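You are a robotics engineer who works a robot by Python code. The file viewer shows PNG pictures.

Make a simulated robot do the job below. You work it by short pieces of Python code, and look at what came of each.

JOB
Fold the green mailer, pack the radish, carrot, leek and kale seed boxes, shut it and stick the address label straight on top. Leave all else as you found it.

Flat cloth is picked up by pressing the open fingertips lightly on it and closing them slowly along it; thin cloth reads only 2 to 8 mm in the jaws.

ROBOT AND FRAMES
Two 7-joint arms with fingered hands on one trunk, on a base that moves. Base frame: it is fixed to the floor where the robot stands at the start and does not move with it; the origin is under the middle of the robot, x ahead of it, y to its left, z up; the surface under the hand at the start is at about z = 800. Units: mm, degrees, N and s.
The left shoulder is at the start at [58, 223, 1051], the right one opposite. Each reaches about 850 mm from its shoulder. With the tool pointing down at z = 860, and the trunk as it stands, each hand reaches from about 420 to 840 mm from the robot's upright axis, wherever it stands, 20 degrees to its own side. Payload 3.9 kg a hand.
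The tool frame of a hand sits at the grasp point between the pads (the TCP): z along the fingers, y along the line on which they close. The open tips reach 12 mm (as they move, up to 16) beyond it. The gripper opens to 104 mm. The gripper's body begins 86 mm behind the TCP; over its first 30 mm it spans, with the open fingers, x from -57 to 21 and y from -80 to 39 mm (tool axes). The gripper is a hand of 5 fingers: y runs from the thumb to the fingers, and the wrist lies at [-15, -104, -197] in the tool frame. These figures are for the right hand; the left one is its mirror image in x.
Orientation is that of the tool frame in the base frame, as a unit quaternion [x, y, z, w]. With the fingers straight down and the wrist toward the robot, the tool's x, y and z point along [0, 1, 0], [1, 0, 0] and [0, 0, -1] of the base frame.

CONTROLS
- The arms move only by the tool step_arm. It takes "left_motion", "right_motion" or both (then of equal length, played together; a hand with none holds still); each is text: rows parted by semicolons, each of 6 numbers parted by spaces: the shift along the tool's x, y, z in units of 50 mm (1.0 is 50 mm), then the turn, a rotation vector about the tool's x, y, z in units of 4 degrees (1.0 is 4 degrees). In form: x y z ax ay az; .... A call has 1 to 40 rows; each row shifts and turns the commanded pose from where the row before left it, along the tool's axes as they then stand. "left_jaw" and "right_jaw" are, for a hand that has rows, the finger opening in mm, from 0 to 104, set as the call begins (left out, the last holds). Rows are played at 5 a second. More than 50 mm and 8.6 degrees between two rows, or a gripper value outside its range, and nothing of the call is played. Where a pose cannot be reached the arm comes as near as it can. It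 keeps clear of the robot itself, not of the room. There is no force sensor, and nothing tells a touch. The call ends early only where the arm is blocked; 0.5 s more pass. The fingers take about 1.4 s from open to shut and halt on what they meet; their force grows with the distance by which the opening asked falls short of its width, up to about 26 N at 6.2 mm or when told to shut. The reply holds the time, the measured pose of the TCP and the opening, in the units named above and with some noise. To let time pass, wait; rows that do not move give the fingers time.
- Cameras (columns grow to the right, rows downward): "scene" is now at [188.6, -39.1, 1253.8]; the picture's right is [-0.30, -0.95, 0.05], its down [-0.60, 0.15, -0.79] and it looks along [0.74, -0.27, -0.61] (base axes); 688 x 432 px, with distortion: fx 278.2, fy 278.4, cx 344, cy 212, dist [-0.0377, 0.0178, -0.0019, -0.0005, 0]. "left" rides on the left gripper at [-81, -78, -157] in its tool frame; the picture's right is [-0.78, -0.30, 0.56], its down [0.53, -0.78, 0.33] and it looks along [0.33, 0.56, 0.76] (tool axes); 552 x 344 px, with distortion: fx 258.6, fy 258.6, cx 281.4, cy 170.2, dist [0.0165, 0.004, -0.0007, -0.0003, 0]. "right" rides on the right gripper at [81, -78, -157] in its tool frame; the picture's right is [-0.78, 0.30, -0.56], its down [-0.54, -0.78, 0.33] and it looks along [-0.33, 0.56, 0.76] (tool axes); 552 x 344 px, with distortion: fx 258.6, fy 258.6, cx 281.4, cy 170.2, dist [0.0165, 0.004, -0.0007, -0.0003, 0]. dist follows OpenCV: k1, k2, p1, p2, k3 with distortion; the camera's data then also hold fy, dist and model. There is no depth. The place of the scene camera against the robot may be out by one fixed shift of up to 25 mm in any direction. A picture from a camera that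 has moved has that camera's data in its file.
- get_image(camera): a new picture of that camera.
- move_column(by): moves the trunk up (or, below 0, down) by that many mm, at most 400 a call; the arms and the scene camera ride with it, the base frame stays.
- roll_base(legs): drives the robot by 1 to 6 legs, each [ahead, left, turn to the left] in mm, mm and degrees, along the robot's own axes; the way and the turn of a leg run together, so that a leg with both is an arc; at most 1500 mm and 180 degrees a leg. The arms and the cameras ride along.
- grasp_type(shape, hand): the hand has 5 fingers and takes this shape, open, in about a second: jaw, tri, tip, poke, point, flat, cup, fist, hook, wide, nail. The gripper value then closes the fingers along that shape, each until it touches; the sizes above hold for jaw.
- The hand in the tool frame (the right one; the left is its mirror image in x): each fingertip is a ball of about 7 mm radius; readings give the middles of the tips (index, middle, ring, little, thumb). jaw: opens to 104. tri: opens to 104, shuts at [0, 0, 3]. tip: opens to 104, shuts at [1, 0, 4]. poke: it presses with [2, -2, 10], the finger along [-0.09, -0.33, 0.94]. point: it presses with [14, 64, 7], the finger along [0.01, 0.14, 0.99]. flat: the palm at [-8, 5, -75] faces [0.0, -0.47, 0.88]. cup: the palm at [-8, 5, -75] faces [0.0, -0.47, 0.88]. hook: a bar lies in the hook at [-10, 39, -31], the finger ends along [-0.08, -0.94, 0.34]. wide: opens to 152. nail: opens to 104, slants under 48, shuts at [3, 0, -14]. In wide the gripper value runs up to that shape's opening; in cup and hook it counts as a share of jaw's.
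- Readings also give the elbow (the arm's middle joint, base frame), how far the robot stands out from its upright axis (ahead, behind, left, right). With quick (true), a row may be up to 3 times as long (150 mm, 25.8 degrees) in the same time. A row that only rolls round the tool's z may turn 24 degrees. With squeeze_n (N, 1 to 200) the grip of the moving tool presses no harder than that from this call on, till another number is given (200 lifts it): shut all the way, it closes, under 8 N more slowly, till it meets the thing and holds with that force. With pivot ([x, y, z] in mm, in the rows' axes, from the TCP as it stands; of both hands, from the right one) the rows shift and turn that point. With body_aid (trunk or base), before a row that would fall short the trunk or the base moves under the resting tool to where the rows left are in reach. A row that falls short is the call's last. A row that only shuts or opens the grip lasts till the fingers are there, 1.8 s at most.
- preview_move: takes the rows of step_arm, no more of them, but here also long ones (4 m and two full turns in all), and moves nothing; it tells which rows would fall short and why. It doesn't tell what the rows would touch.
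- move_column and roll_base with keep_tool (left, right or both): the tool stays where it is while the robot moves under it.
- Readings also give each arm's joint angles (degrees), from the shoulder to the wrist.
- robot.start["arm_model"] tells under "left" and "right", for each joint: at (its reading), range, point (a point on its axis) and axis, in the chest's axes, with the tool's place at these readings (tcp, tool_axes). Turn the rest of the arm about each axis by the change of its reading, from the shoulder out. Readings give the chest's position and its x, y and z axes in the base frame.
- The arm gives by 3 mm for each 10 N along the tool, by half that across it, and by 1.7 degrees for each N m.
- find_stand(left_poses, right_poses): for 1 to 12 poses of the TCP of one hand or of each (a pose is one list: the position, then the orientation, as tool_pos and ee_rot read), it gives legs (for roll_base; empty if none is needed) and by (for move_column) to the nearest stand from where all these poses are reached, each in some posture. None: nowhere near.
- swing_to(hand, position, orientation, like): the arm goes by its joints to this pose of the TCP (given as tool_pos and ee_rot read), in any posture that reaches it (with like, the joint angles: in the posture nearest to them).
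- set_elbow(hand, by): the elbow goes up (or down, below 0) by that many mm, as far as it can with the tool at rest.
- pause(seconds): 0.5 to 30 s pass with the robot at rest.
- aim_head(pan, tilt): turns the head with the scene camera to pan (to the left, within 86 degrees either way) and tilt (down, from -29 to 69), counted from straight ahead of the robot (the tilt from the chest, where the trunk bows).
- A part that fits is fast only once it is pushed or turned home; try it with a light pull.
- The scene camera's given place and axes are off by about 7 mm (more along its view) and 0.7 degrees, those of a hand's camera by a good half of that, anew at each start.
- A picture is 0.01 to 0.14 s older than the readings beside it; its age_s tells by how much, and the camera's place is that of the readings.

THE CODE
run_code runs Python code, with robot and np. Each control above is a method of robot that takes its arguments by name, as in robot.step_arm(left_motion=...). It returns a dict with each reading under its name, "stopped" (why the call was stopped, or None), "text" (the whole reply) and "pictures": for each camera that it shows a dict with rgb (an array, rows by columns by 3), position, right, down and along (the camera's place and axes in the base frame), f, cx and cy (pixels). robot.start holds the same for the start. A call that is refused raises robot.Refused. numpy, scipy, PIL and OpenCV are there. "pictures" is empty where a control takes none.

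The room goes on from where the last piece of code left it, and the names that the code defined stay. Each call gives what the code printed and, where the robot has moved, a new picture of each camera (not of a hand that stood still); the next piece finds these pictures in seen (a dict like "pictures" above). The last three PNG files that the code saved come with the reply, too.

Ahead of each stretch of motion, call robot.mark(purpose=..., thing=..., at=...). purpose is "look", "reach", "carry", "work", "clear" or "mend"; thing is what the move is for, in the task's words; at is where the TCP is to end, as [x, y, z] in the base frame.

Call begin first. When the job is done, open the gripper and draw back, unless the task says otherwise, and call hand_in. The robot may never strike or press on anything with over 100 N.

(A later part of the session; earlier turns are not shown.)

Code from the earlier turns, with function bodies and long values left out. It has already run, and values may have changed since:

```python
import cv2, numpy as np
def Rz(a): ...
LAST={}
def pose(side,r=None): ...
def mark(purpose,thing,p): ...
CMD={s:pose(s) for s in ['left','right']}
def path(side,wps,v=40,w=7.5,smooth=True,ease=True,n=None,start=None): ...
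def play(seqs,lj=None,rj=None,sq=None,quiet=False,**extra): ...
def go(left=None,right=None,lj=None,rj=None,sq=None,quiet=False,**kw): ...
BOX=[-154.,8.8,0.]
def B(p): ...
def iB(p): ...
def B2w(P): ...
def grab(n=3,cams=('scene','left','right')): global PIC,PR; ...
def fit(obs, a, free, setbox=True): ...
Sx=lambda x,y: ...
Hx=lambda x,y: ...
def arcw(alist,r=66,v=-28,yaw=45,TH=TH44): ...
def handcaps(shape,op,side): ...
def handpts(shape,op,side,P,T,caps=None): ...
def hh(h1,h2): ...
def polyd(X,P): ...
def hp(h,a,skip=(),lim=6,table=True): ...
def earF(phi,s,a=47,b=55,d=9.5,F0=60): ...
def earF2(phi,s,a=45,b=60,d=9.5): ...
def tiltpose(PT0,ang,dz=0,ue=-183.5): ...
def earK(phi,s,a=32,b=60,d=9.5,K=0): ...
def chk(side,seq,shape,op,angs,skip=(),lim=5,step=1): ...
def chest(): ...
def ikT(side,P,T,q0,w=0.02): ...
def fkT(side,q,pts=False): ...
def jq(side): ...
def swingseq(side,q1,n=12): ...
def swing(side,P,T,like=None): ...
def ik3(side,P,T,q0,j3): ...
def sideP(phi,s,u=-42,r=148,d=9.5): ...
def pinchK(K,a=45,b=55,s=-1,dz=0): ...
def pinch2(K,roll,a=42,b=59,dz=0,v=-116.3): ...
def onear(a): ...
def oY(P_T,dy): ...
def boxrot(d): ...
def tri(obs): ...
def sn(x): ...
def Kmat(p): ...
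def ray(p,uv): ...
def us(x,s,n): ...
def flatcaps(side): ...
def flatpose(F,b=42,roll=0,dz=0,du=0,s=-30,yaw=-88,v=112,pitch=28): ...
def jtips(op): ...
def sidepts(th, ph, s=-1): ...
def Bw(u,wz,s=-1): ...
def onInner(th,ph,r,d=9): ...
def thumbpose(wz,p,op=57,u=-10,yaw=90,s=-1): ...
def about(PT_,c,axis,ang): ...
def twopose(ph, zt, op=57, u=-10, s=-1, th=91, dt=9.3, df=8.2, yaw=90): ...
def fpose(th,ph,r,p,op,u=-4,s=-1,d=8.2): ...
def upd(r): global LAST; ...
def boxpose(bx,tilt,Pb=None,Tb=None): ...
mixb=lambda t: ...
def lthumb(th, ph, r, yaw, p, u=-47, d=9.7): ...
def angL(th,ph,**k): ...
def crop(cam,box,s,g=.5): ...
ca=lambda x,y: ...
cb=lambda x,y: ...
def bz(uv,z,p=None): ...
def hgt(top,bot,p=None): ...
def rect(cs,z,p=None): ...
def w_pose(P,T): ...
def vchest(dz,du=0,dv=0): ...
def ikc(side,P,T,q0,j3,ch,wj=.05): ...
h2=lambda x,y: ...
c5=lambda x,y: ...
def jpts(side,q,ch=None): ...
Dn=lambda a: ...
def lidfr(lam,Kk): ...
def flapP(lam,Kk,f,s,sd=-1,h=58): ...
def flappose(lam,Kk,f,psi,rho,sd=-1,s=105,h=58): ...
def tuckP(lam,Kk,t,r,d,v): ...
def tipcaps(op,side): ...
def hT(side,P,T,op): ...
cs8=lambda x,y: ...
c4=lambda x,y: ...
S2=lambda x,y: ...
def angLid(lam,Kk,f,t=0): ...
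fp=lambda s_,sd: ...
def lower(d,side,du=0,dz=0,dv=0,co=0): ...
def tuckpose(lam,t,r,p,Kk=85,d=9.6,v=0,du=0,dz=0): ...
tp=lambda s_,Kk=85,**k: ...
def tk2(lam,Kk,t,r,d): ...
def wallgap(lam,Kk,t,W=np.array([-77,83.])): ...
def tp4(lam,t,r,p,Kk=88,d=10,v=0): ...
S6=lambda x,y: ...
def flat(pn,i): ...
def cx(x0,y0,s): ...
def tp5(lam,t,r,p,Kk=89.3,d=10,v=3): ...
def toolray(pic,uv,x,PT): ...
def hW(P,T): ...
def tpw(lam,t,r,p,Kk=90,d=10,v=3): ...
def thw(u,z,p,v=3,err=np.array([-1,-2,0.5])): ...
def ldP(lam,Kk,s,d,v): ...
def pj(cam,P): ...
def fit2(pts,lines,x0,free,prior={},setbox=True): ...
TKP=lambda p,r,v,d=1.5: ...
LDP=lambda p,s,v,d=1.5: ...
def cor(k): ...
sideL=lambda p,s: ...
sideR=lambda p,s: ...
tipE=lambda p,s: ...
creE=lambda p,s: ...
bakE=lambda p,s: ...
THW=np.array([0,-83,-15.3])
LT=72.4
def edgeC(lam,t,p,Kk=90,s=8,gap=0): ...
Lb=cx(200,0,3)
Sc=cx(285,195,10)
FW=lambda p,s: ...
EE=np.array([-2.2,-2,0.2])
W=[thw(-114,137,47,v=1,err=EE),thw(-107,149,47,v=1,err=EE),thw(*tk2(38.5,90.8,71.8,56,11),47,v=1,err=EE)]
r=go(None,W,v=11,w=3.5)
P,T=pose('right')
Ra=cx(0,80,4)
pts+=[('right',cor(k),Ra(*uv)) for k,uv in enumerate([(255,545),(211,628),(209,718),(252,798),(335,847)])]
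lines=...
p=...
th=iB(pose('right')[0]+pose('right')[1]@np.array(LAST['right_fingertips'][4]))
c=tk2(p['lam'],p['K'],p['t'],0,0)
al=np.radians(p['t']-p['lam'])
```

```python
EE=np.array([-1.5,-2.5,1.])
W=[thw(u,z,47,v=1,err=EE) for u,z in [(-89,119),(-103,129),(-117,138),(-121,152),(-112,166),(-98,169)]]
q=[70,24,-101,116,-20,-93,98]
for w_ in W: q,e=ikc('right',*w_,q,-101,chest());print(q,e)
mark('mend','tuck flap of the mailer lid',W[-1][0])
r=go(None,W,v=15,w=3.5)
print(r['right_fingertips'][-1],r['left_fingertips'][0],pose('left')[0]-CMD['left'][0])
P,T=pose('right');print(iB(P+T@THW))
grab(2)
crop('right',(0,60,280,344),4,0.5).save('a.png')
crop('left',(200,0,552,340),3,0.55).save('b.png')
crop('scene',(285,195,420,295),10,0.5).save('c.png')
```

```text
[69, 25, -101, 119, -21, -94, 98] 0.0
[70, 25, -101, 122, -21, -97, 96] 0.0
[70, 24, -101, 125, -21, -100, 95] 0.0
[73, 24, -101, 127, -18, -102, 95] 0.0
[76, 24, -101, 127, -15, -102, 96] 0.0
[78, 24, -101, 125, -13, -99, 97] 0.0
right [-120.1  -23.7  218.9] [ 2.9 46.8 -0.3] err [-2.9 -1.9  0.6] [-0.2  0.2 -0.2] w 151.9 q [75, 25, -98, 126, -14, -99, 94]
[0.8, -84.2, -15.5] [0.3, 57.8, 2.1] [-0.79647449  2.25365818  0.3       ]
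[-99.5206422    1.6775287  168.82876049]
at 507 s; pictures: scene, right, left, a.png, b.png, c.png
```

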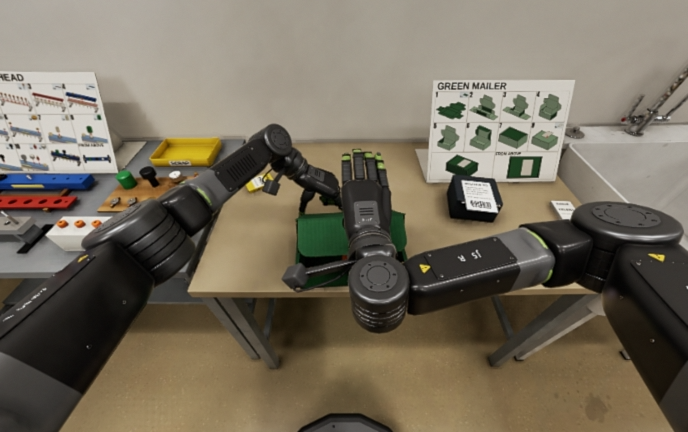

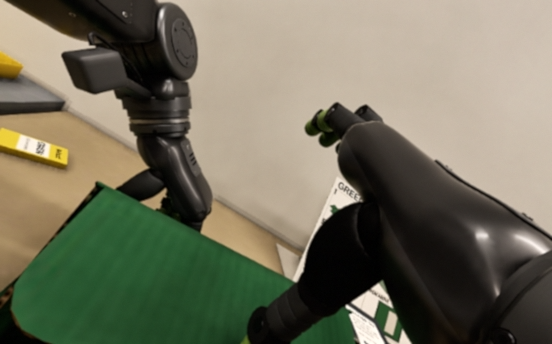

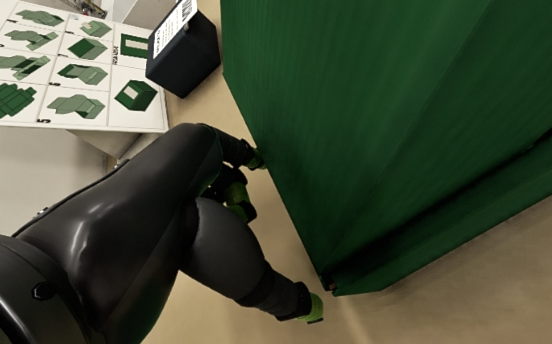

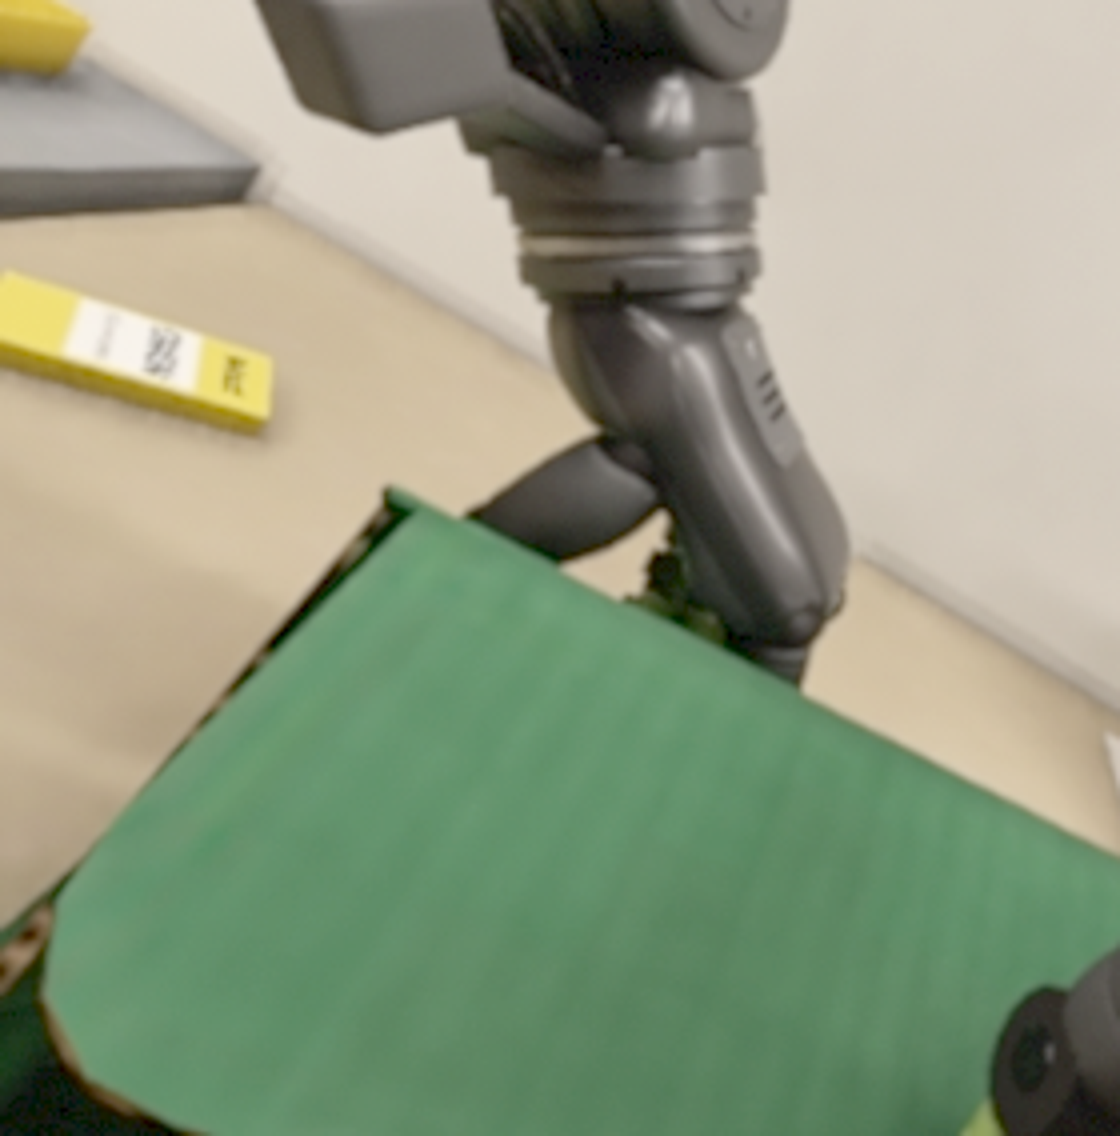

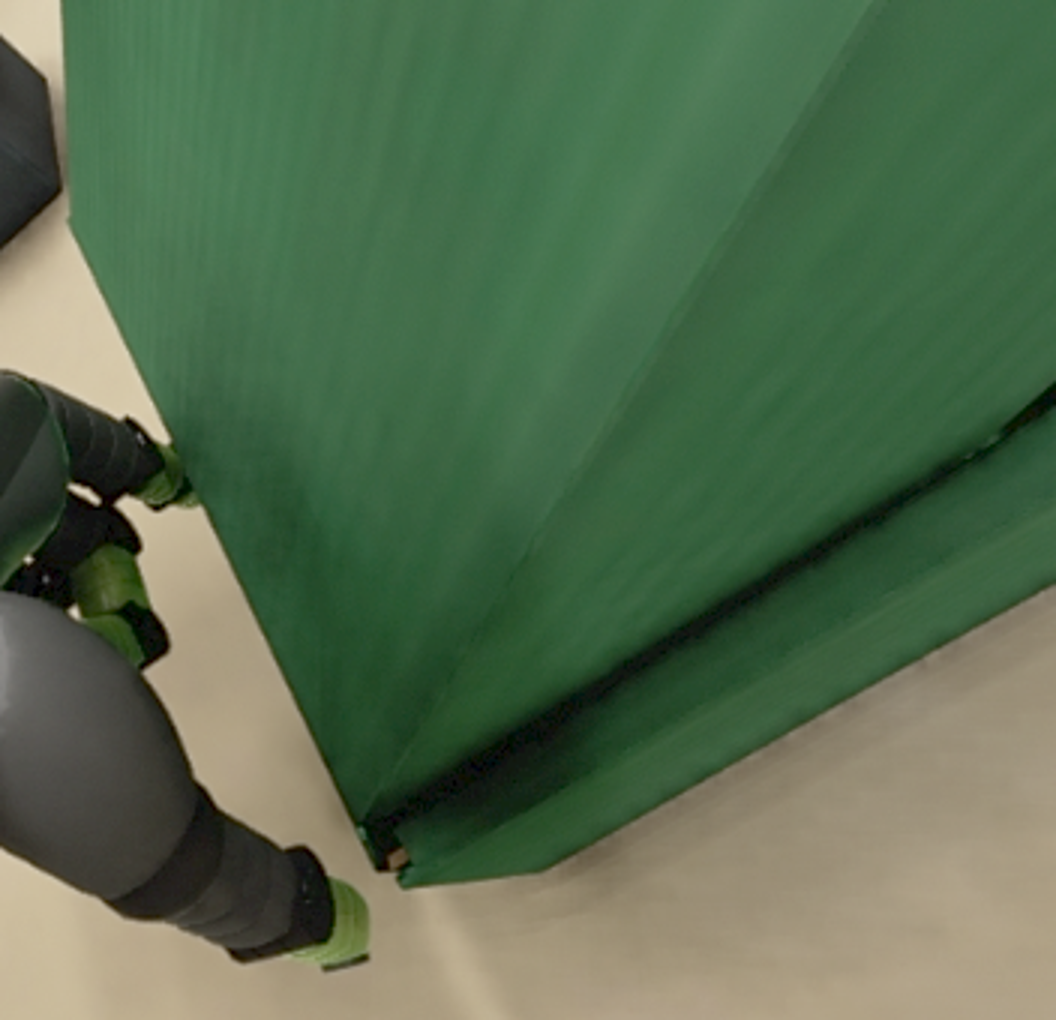

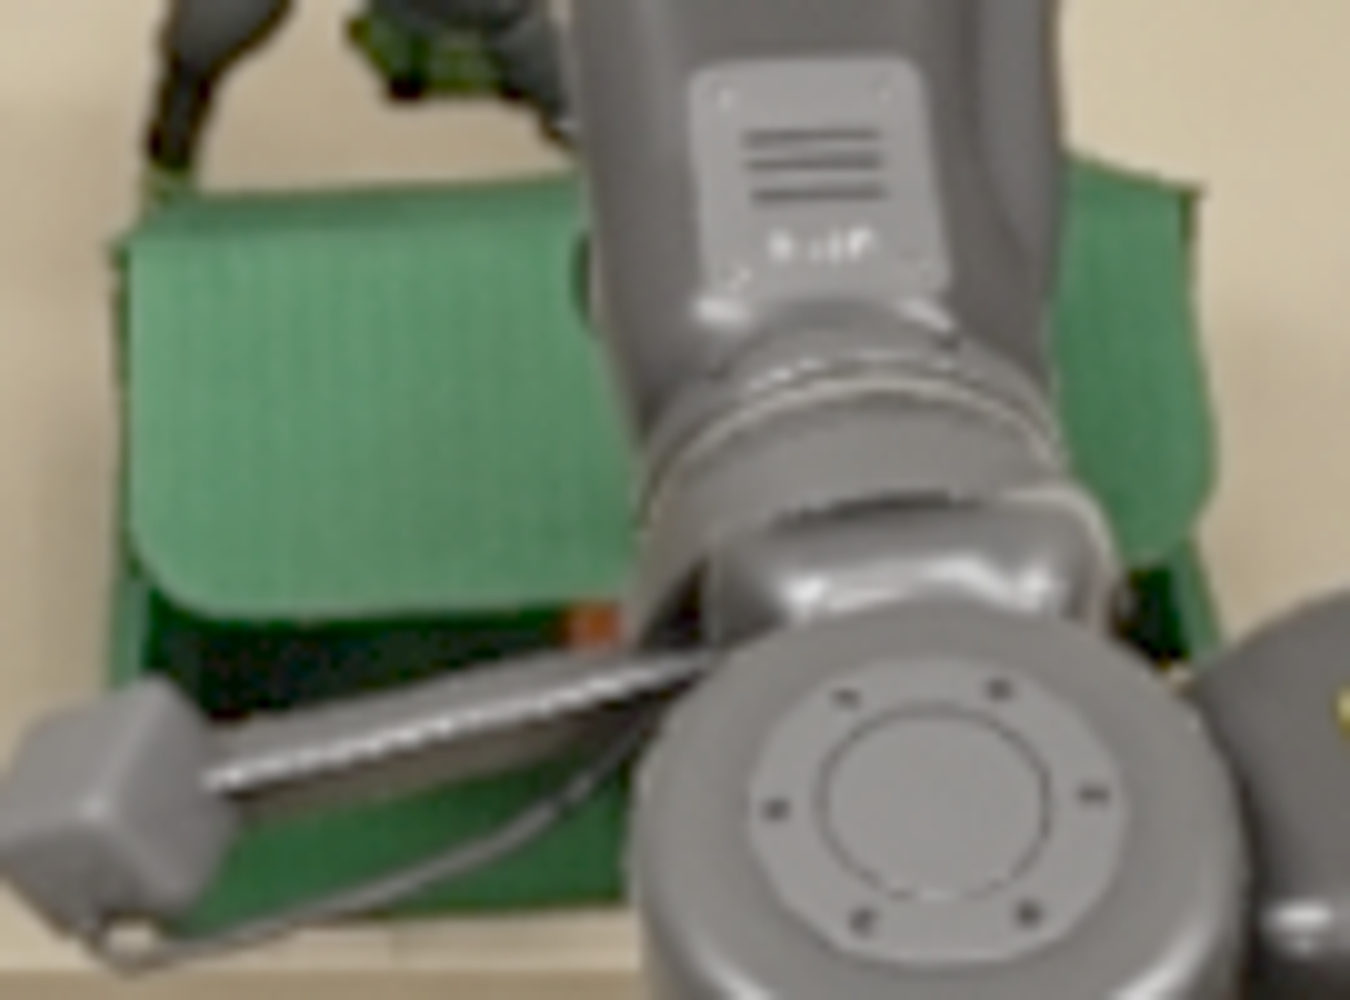

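```python
Ra=cx(0,60,4)
pts=[('right',lambda p:LDP(p,149.5,107),Ra(386,488)),
('left',lambda p:B([76.5,119.5,1]),Lb(548,870)),('left',lambda p:LDP(p,0,116.5,0),Lb(380,868)),('left',lambda p:LDP(p,0,-116.5,0),Lb(69,220)),('left',lambda p:B([76.5,120.5,82]),Lb(401,886)),
('scene',lambda p:LDP(p,149.5,107),Sc(110,246)),('scene',lambda p:LDP(p,149.5,-107),Sc(1203,188))]
pts+=[('right',cor(k+1),Ra(*uv)) for k,uv in enumerate([(57,895),(42,992),(85,1078),(172,1126)])]
FB=lambda p,s:B([-78,110-220*s,0.5])
lines=[('right',sideL,Ra(412,514)),('right',sideL,Ra(200,732)),('right',creE,Ra(1120,862)),('right',creE,Ra(800,692)),
('scene',sideL,Sc(131,270)),('scene',sideL,Sc(131,490)),('scene',sideR,Sc(1182,205)),('scene',sideR,Sc(1214,440)),('scene',tipE,Sc(250,621)),('scene',tipE,Sc(560,604)),('scene',FB,Sc(480,910)),('scene',FB,Sc(610,903)),('scene',bakE,Sc(250,195)),('scene',bakE,Sc(530,179))]
p=fit2(pts,lines,dict(lam=41,K=88,t=72,Fu=-77,Fz=81,Lt=72.4,R=22,hw=102.5),['u','v','a','K','lam','t','sx','sy','lx','ly'],prior=dict(sx=(-.8,1),sy=(-.5,1),lx=(1.4,2),ly=(2.3,2),K=(88.5,2)))
def rd(p):
    th=iB(pose('right')[0]+pose('right')[1]@np.array(LAST['right_fingertips'][4]))
    c=tk2(p['lam'],p['K'],p['t'],0,0);al=np.radians(p['t']-p['lam']);print('tip',tk2(p['lam'],p['K'],p['t'],p['Lt'],0).round(1),'thumb',th.round(1),'r,d',((th[[0,2]]-c)@[-np.cos(al),-np.sin(al)]).round(1),((th[[0,2]]-c)@[-np.sin(al),np.cos(al)]).round(1))
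rd(p)
print('left idx',iB(pose('left')[0]+pose('left')[1]@np.array(LAST['left_fingertips'][0])),'th',iB(pose('left')[0]+pose('left')[1]@np.array(LAST['left_fingertips'][4])))
```

```text
{'u': -91.5, 'v': -23.1, 'a': 2.6, 'K': 88.5, 'lam': 42.0, 't': 66.0, 'sx': -0.5, 'sy': -0.2, 'lx': 1.5, 'ly': 3.5} res [ 1.1  0.4 -1.   0.2  0.7  0.4 -0.5 -1.7  0.6  0.2 -0.2  0.2 -0.   1.  -0.1  1.6  0.4  0.5 -0.1 -0.9 -0.2 -0.8  0.1 -0.3  0.5 -1.   0.   0.   0.  -0.1  0.2
  0.1 -0.4 -0.4  1.2  0.9  0.3  0.3  0.1  0.6  0. ]
tip [-98.7 152.5] thumb [-97.5   1.2 168.1] r,d 65.0 13.8
left idx [90.71753267  1.90240335 62.15217636] th [ 99.63455156 119.08197424  64.07699819]
at 507 s; pictures: none, as the robot has not moved
```

```python
EE=np.array([-2.2,-2,0.8]);THW=np.array([0,-84.2,-15.8])
W=[]
for lam,t,r_,d_,bu in [(42,66,58,11.5,-91.5),(41.5,76,56.5,10,-91),(40,86,55,10,-90),(37,95,53.3,10,-89),(34,100.5,52,10,-88.5),(31.5,103.5,51,10,-88.5)]:
    BOX[:]=[bu,-23.3,2.7];c=tk2(lam,88.6,t,r_,d_);W.append(thw(*c,47,v=1.5,err=EE));print(c,tk2(lam,88.6,t,LT,0))
mark('work','tuck flap of the mailer lid',W[-1][0])
r=go(None,W,v=10,w=3.5)
print(r['right_fingertips'][-1],r['left_fingertips'][0],pose('left')[0]-CMD['left'][0])
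P,T=pose('right');print(iB(P+T@THW))
grab(2)
crop('right',(0,80,280,344),4,0.5).save('a.png')
crop('left',(200,0,552,340),3,0.55).save('b.png')
crop('scene',(285,195,420,295),10,0.5).save('c.png')
```

```text
[-90.29646901 168.92604304] [-98.7740522  152.56326262]
[-85.72928194 157.27697664] [-93.16882597 140.02985558]
[-81.45646228 145.45561226] [-86.35011993 125.99251603]
[-77.65439616 132.04554501] [-79.29537314 110.54863373]
[-75.37987908 121.87567582] [-74.34375935  99.18015961]
[-74.27334611 114.67579297] [-71.37574462  91.23301357]
right [-94.3 -21.7 164.2] [ 3.1 46.8 -0.3] err [-2.6 -1.7 -0.5] [-0.2  0.2  0.1] w 151.9 q [71, 24, -101, 117, -20, -92, 98]
[-0.1, -84.2, -15.0] [0.3, 57.8, 2.1] [-0.51099617  2.34586517  0.6       ]
[-74.89643508   1.47284273 113.68652444]
at 513 s; pictures: scene, right, a.png, b.png, c.png
```

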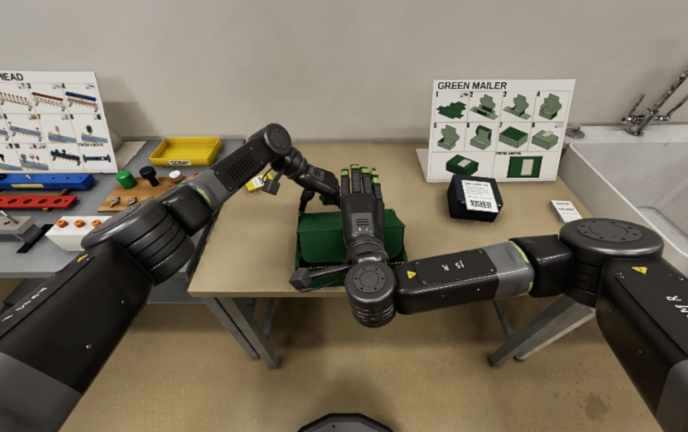

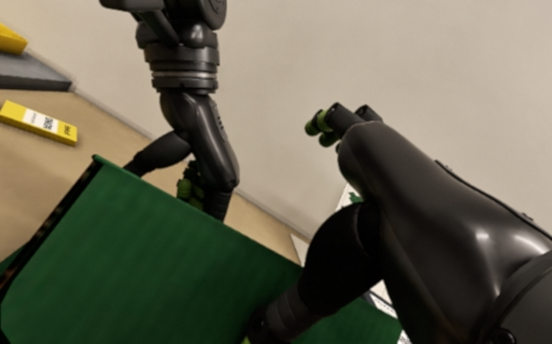

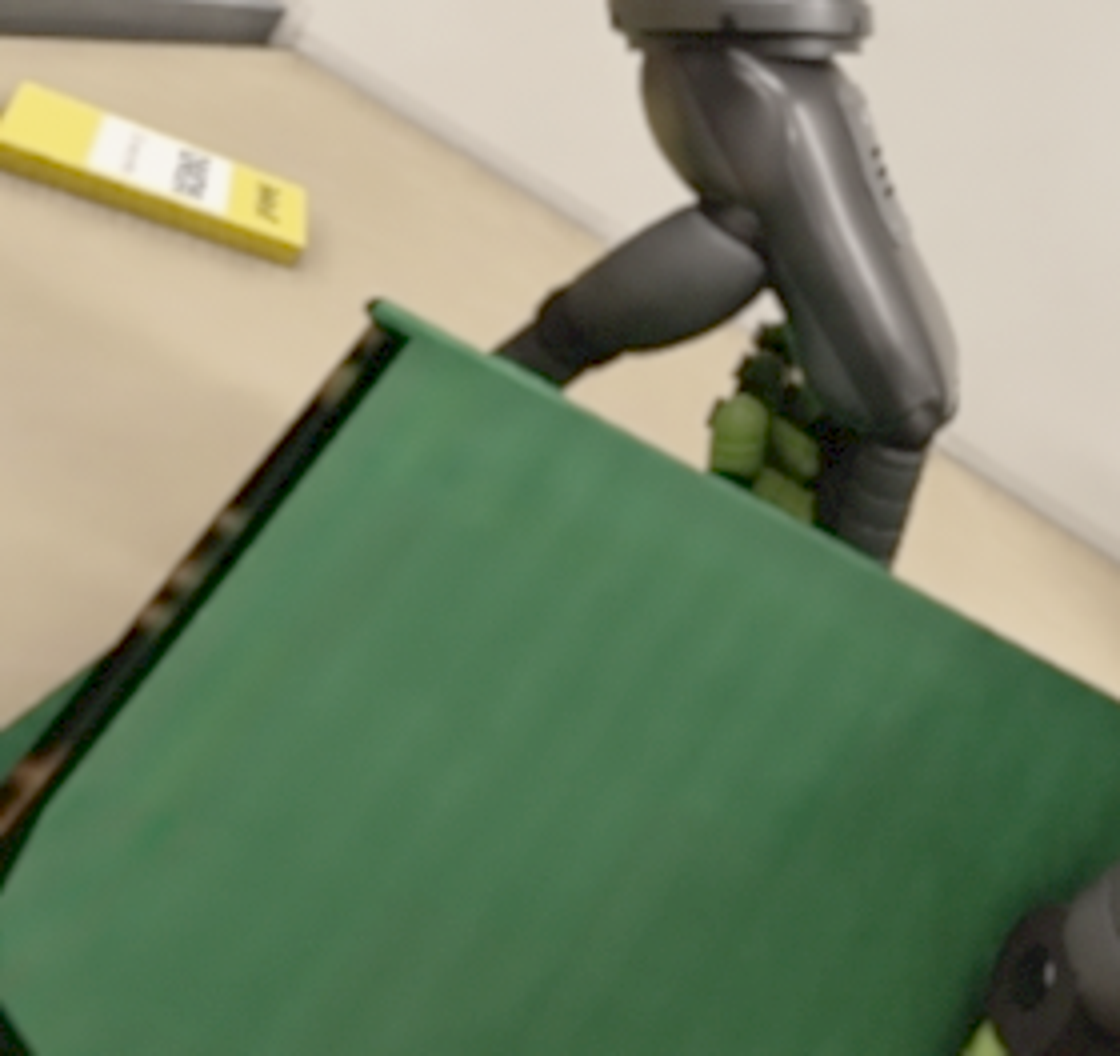

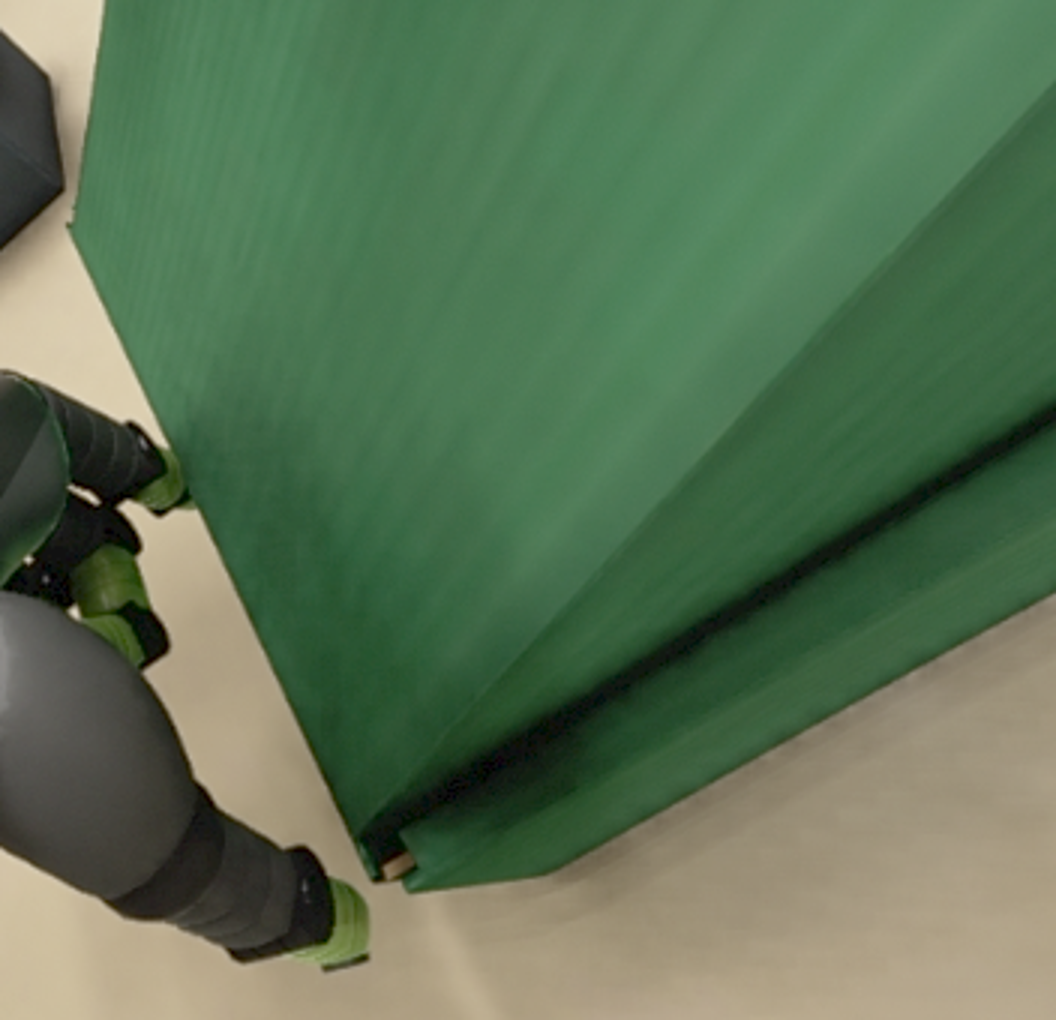

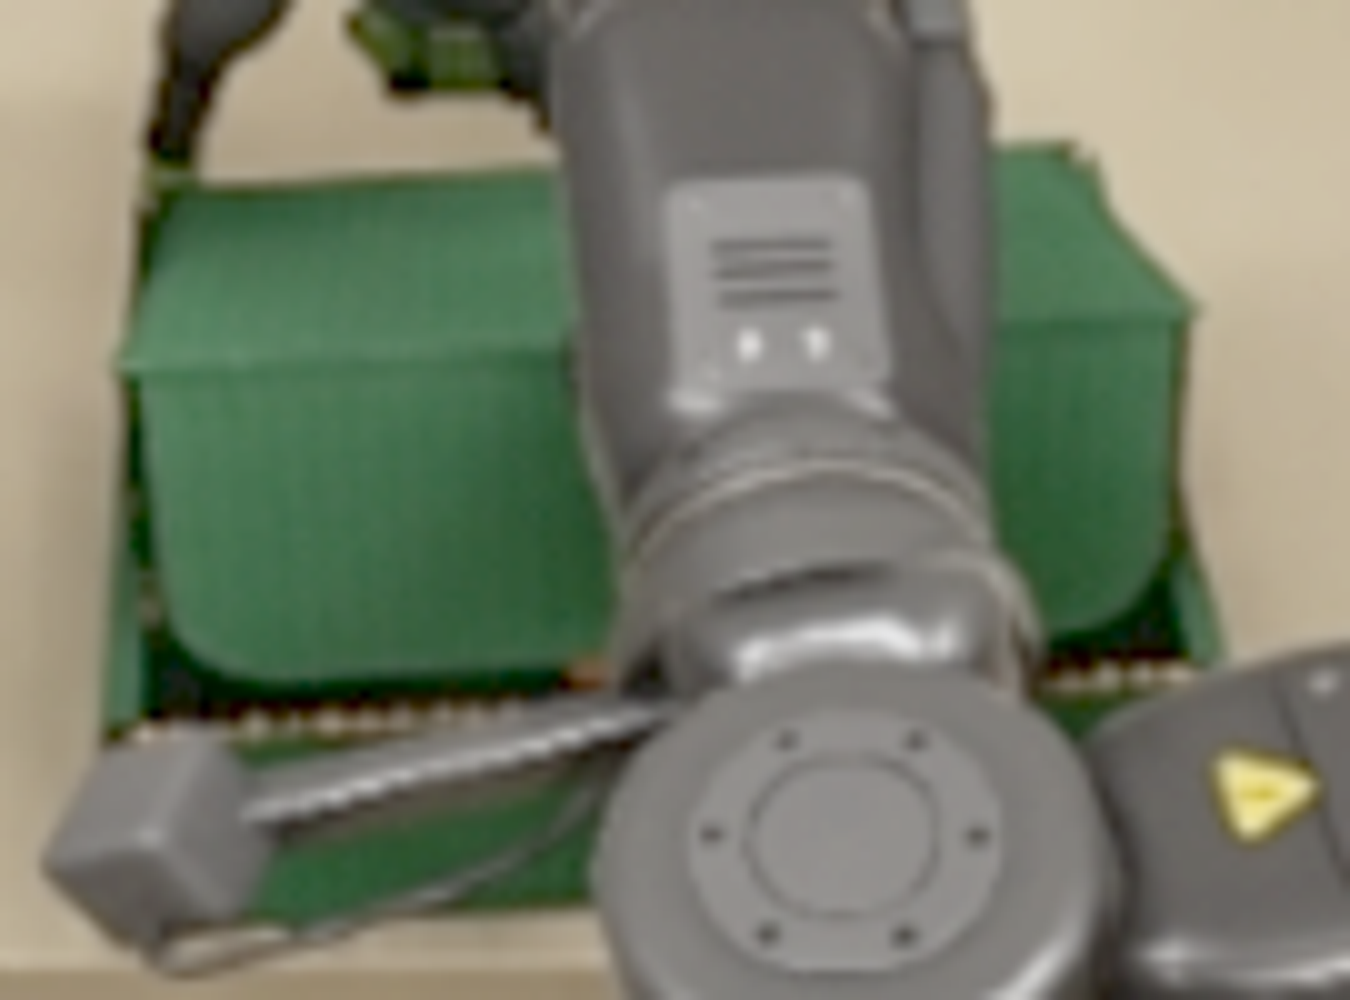

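```python
Ra=cx(0,80,4)
pts=[('right',lambda p:LDP(p,149.5,107),Ra(372,304)),
('left',lambda p:B([76.5,119.5,1]),Lb(553,873)),('left',lambda p:LDP(p,0,116.5,0),Lb(377,878)),('left',lambda p:LDP(p,0,-116.5,0),Lb(69,226)),('left',lambda p:B([76.5,120.5,82]),Lb(407,891)),
('scene',lambda p:LDP(p,149.5,107),Sc(117,366)),('scene',lambda p:LDP(p,149.5,-107),Sc(1198,308)),('scene',lambda p:B([-76.5,120.5,81]),Sc(104,735)),('scene',lambda p:B([-76.5,-120.5,81]),Sc(1226,662)),('scene',lambda p:LDP(p,0,-116.5),Sc(1076,144)),
('right',cor(0),Ra(45,812))]
lines=[('right',sideL,Ra(408,340)),('right',sideL,Ra(200,600)),('right',creE,Ra(1120,706)),('right',creE,Ra(700,474)),
('scene',sideL,Sc(138,385)),('scene',sideL,Sc(163,590)),('scene',sideR,Sc(1178,330)),('scene',sideR,Sc(1166,540)),('scene',tipE,Sc(280,682)),('scene',tipE,Sc(540,664)),('scene',tipE,Sc(1055,637)),('scene',FB,Sc(480,912)),('scene',FW,Sc(250,722)),('scene',FW,Sc(490,707)),('scene',FW,Sc(1100,674)),('scene',bakE,Sc(250,188)),('scene',bakE,Sc(530,172))]
p=fit2(pts,lines,dict(lam=31,K=87,t=103,Fu=-77,Fz=81,Lt=72.4,R=22,hw=102.5),['u','v','a','K','lam','t','Fu','sx','sy','lx','ly'],prior=dict(sx=(-.8,1),sy=(-.5,1),lx=(1.4,2),ly=(2.8,2),K=(87,3),Fu=(-77,1)))
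rd(p)
```

```text
{'u': -90.9, 'v': -23.8, 'a': 3.0, 'K': 87.0, 'lam': 31.4, 't': 100.2, 'Fu': -76.7, 'sx': -1.1, 'sy': -0.3, 'lx': 2.0, 'ly': 3.3} res [ 0.4  0.5 -1.1  0.4  0.6  0.3 -0.4 -0.8  0.6 -0.2  0.   0.8  0.1  0.8 -1.  -0.2  0.7  0.4  0.3 -1.4 -0.6 -0.9 -0.4  1.2  1.2 -0.8  0.2  0.   0.1 -0.3 -0.1
 -0.5 -0.1  0.4 -0.3 -0.4 -0.1  1.6  1.4 -0.3  0.2  0.3  0.3  0.   0.3]
tip [-73.1  92.2] thumb [-71.9   2.1 113.1] r,d 52.4 6.4
at 513 s; pictures: none, as the robot has not moved
```

```python
P0,T0=CMD['right'];Rb_=Rz(BOX[2])
W=[(P0+Rb_@np.array([du,dv,dz]),T0) for du,dv,dz in [(1.8,0,-3),(1.6,-.5,-9.6),(0,-1,-20),(-1.8,-1.5,-26)]]
mark('work','tuck flap of the mailer lid',W[-1][0])
r=go(None,W,v=6,w=3.5)
print(r['right_fingertips'][-1],r['left_fingertips'][0],pose('left')[0]-CMD['left'][0])
P,T=pose('right');print(iB(P+T@THW))
grab(2)
crop('right',(0,80,280,344),4,0.5).save('a.png')
crop('left',(200,0,552,340),3,0.55).save('b.png')
crop('scene',(285,195,420,295),10,0.5).save('c.png')
```

```text
right [-97.  -22.9 140. ] [ 2.8 46.6 -0.2] err [-3.7 -1.3  1.3] [-0.2  0.4 -0.1] w 151.9 q [68, 24, -103, 114, -22, -92, 101]
[-0.1, -84.2, -15.0] [0.0, 60.9, 1.0] [ 0.53280522  2.36774347 -0.2       ]
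[-75.48302097   1.52264266  89.7180356 ]
at 518 s; pictures: scene, right, a.png, b.png, c.png
```

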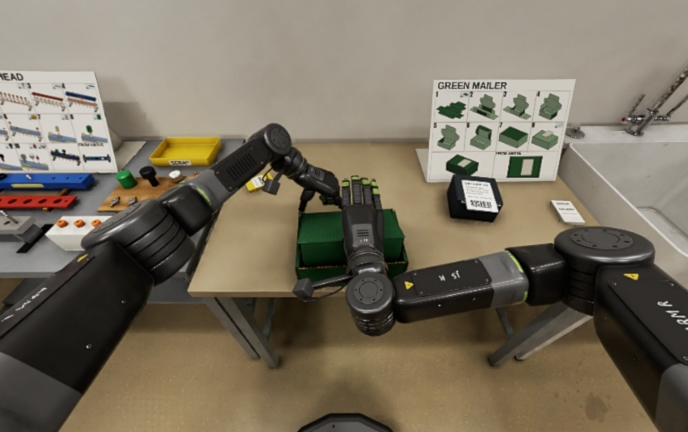

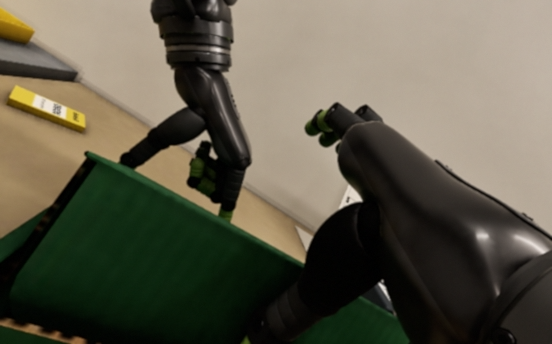

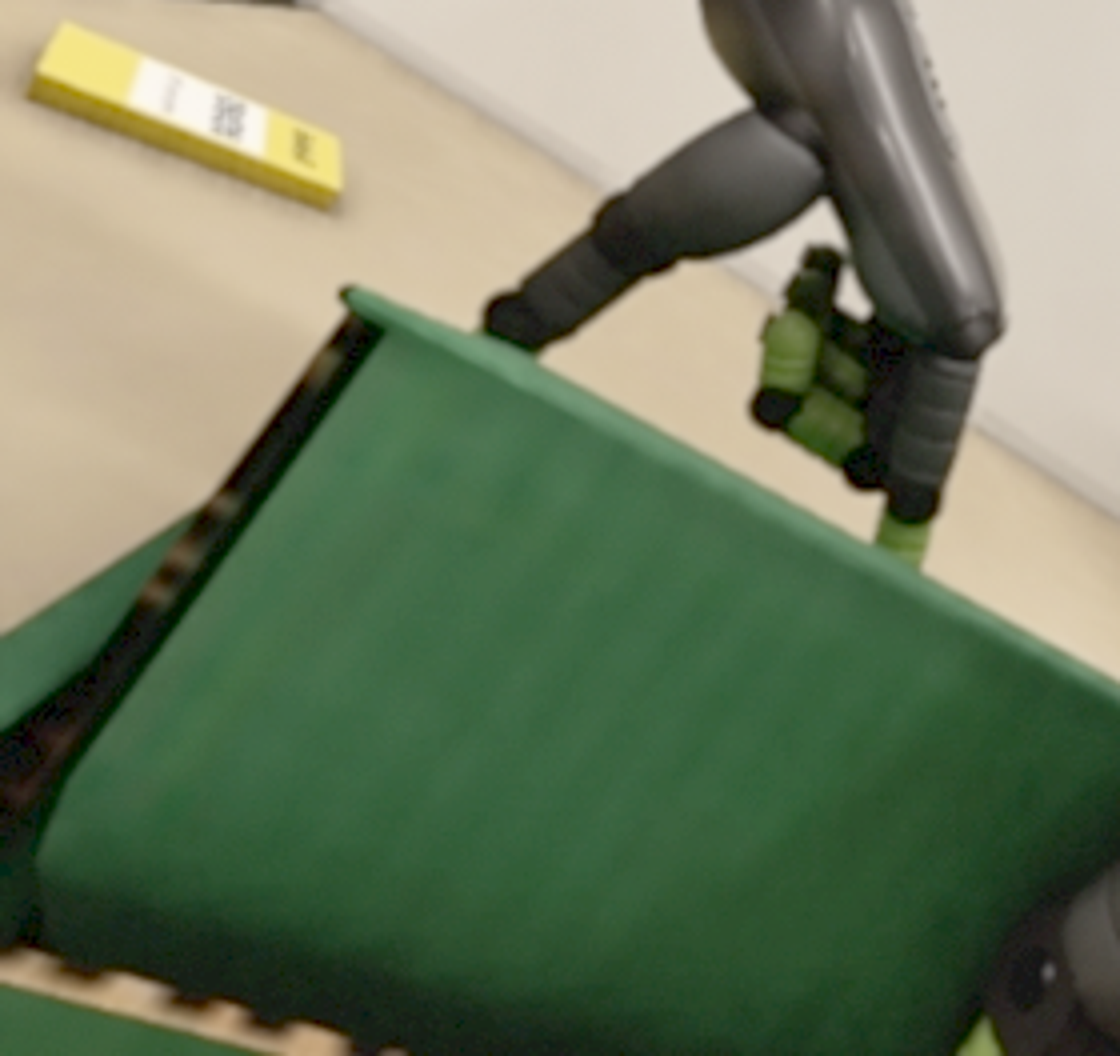

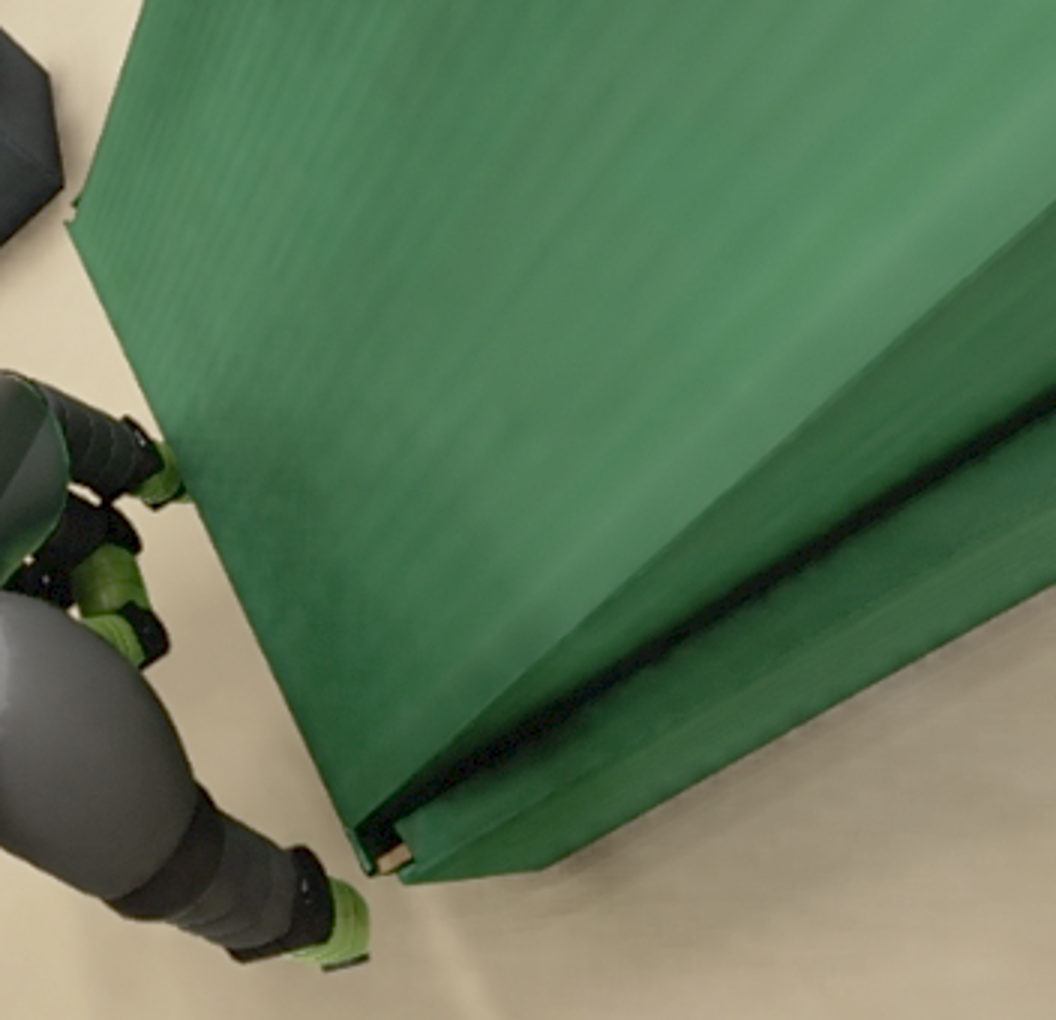

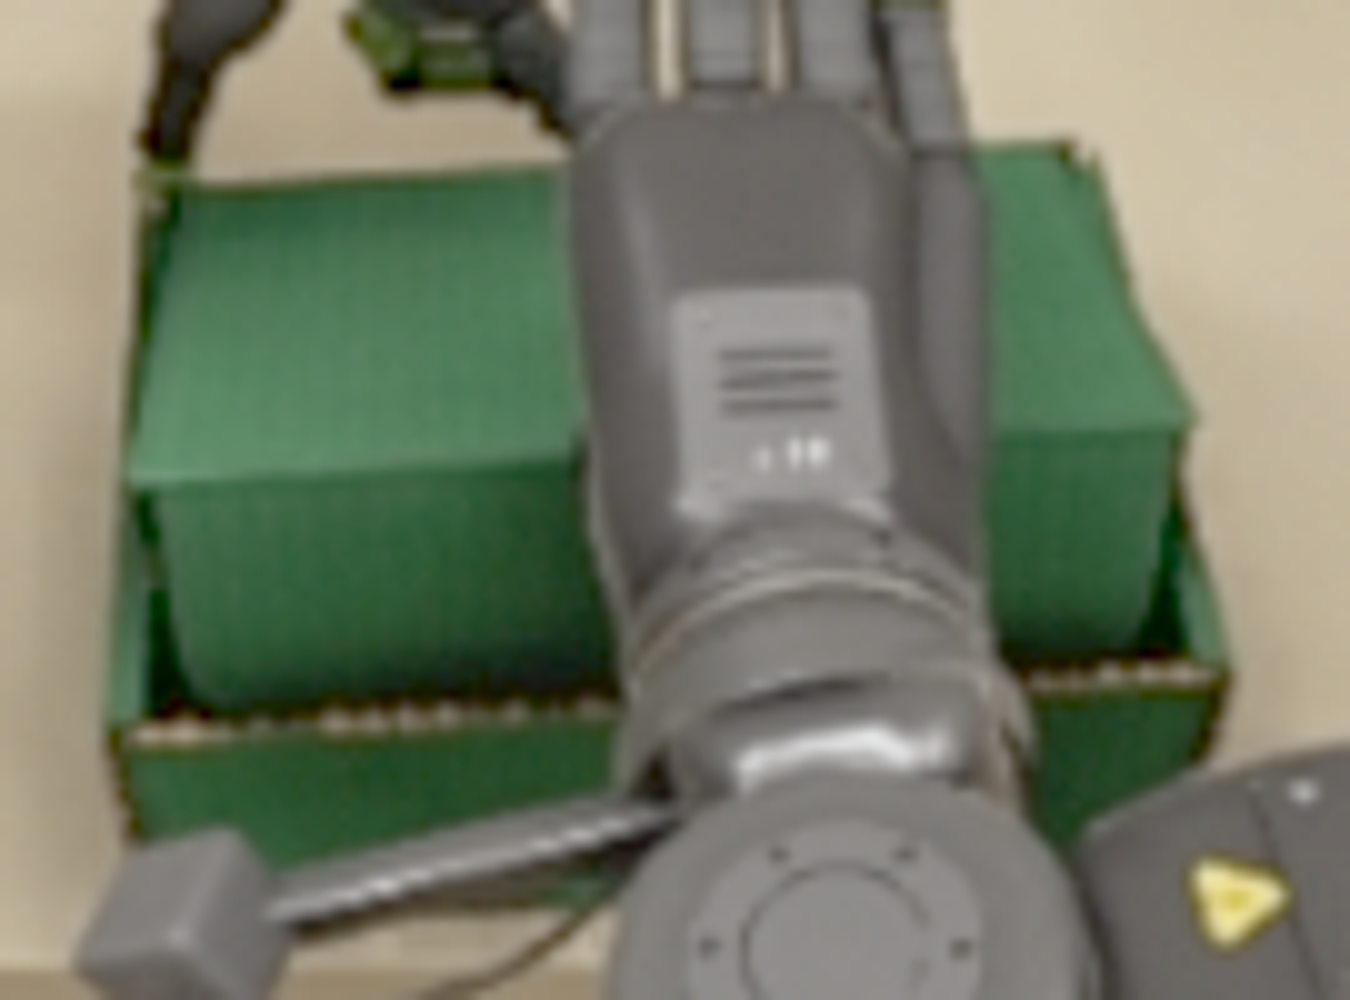

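```python
BOX[:]=[-91.3,-24.2,3.0]
def ld2(lam,Kk,s,d):
    H,e,m=lidfr(lam,Kk);return H+s*e-d*m
EE=np.array([-2,-2,0.8])
W=[thw(u,z,47,v=1,err=EE) for u,z in [(-86,94),(-86,118),(-75,146),(-56,156)]]
for lam,d_ in [(22.5,12),(16,10),(8,10),(-0.9,10)]:
    c=ld2(lam,86.5,134,d_);W.append(thw(*c,46,v=1,err=EE));print(c)
hL=hT('left',*pose('left'),104)
print([hh(hW(*w_),hL)[0] for w_ in W])
for w_ in W[:5]: print(hp(hW(w_[0]+EE,w_[1]),angLid(22.5,86.5,87,99),lim=8))
mark('work','mailer lid',W[-1][0])
s1=path('right',W[:5],v=20);s2=path('right',W[5:],v=11,start=W[4])
r=play({'right':list(s1)+list(s2)})
print(r['right_fingertips'][-1],r['left_fingertips'][0],pose('left')[0]-CMD['left'][0])
P,T=pose('right');print(iB(P+T@THW))
grab(2)
crop('right',(0,80,400,344),3,0.5).save('a.png')
crop('left',(200,0,552,340),3,0.55).save('b.png')
crop('scene',(285,195,420,295),10,0.5).save('c.png')
```

```text
[-37.79324874 144.2159856 ]
[-44.63828627 128.39787391]
[-49.88978277 110.40172749]
[-52.72613449  89.74383708]
[73, 90, 104, 101, 88, 81, 67, 51]
{('thT', 'F'): 8, ('thT', 'T'): 7}
{}
{}
{('thT', 'L'): 8, ('thT', 'T'): 8}
{('thT', 'L'): 3}
right [-73.1 -22.7 140. ] [ 3.3 46.1 -0.3] err [-0.8 -2.4  1.5] [-0.2 -0.1  0.2] w 151.9 q [69, 24, -102, 111, -21, -87, 101]
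[-0.8, -82.9, -16.3] [-0.1, 57.8, 1.8] [-0.61501297  1.36648756  0.6       ]
[-51.46025681   0.24101929  90.24914886]
at 525 s; pictures: scene, right, left, a.png, b.png, c.png
```

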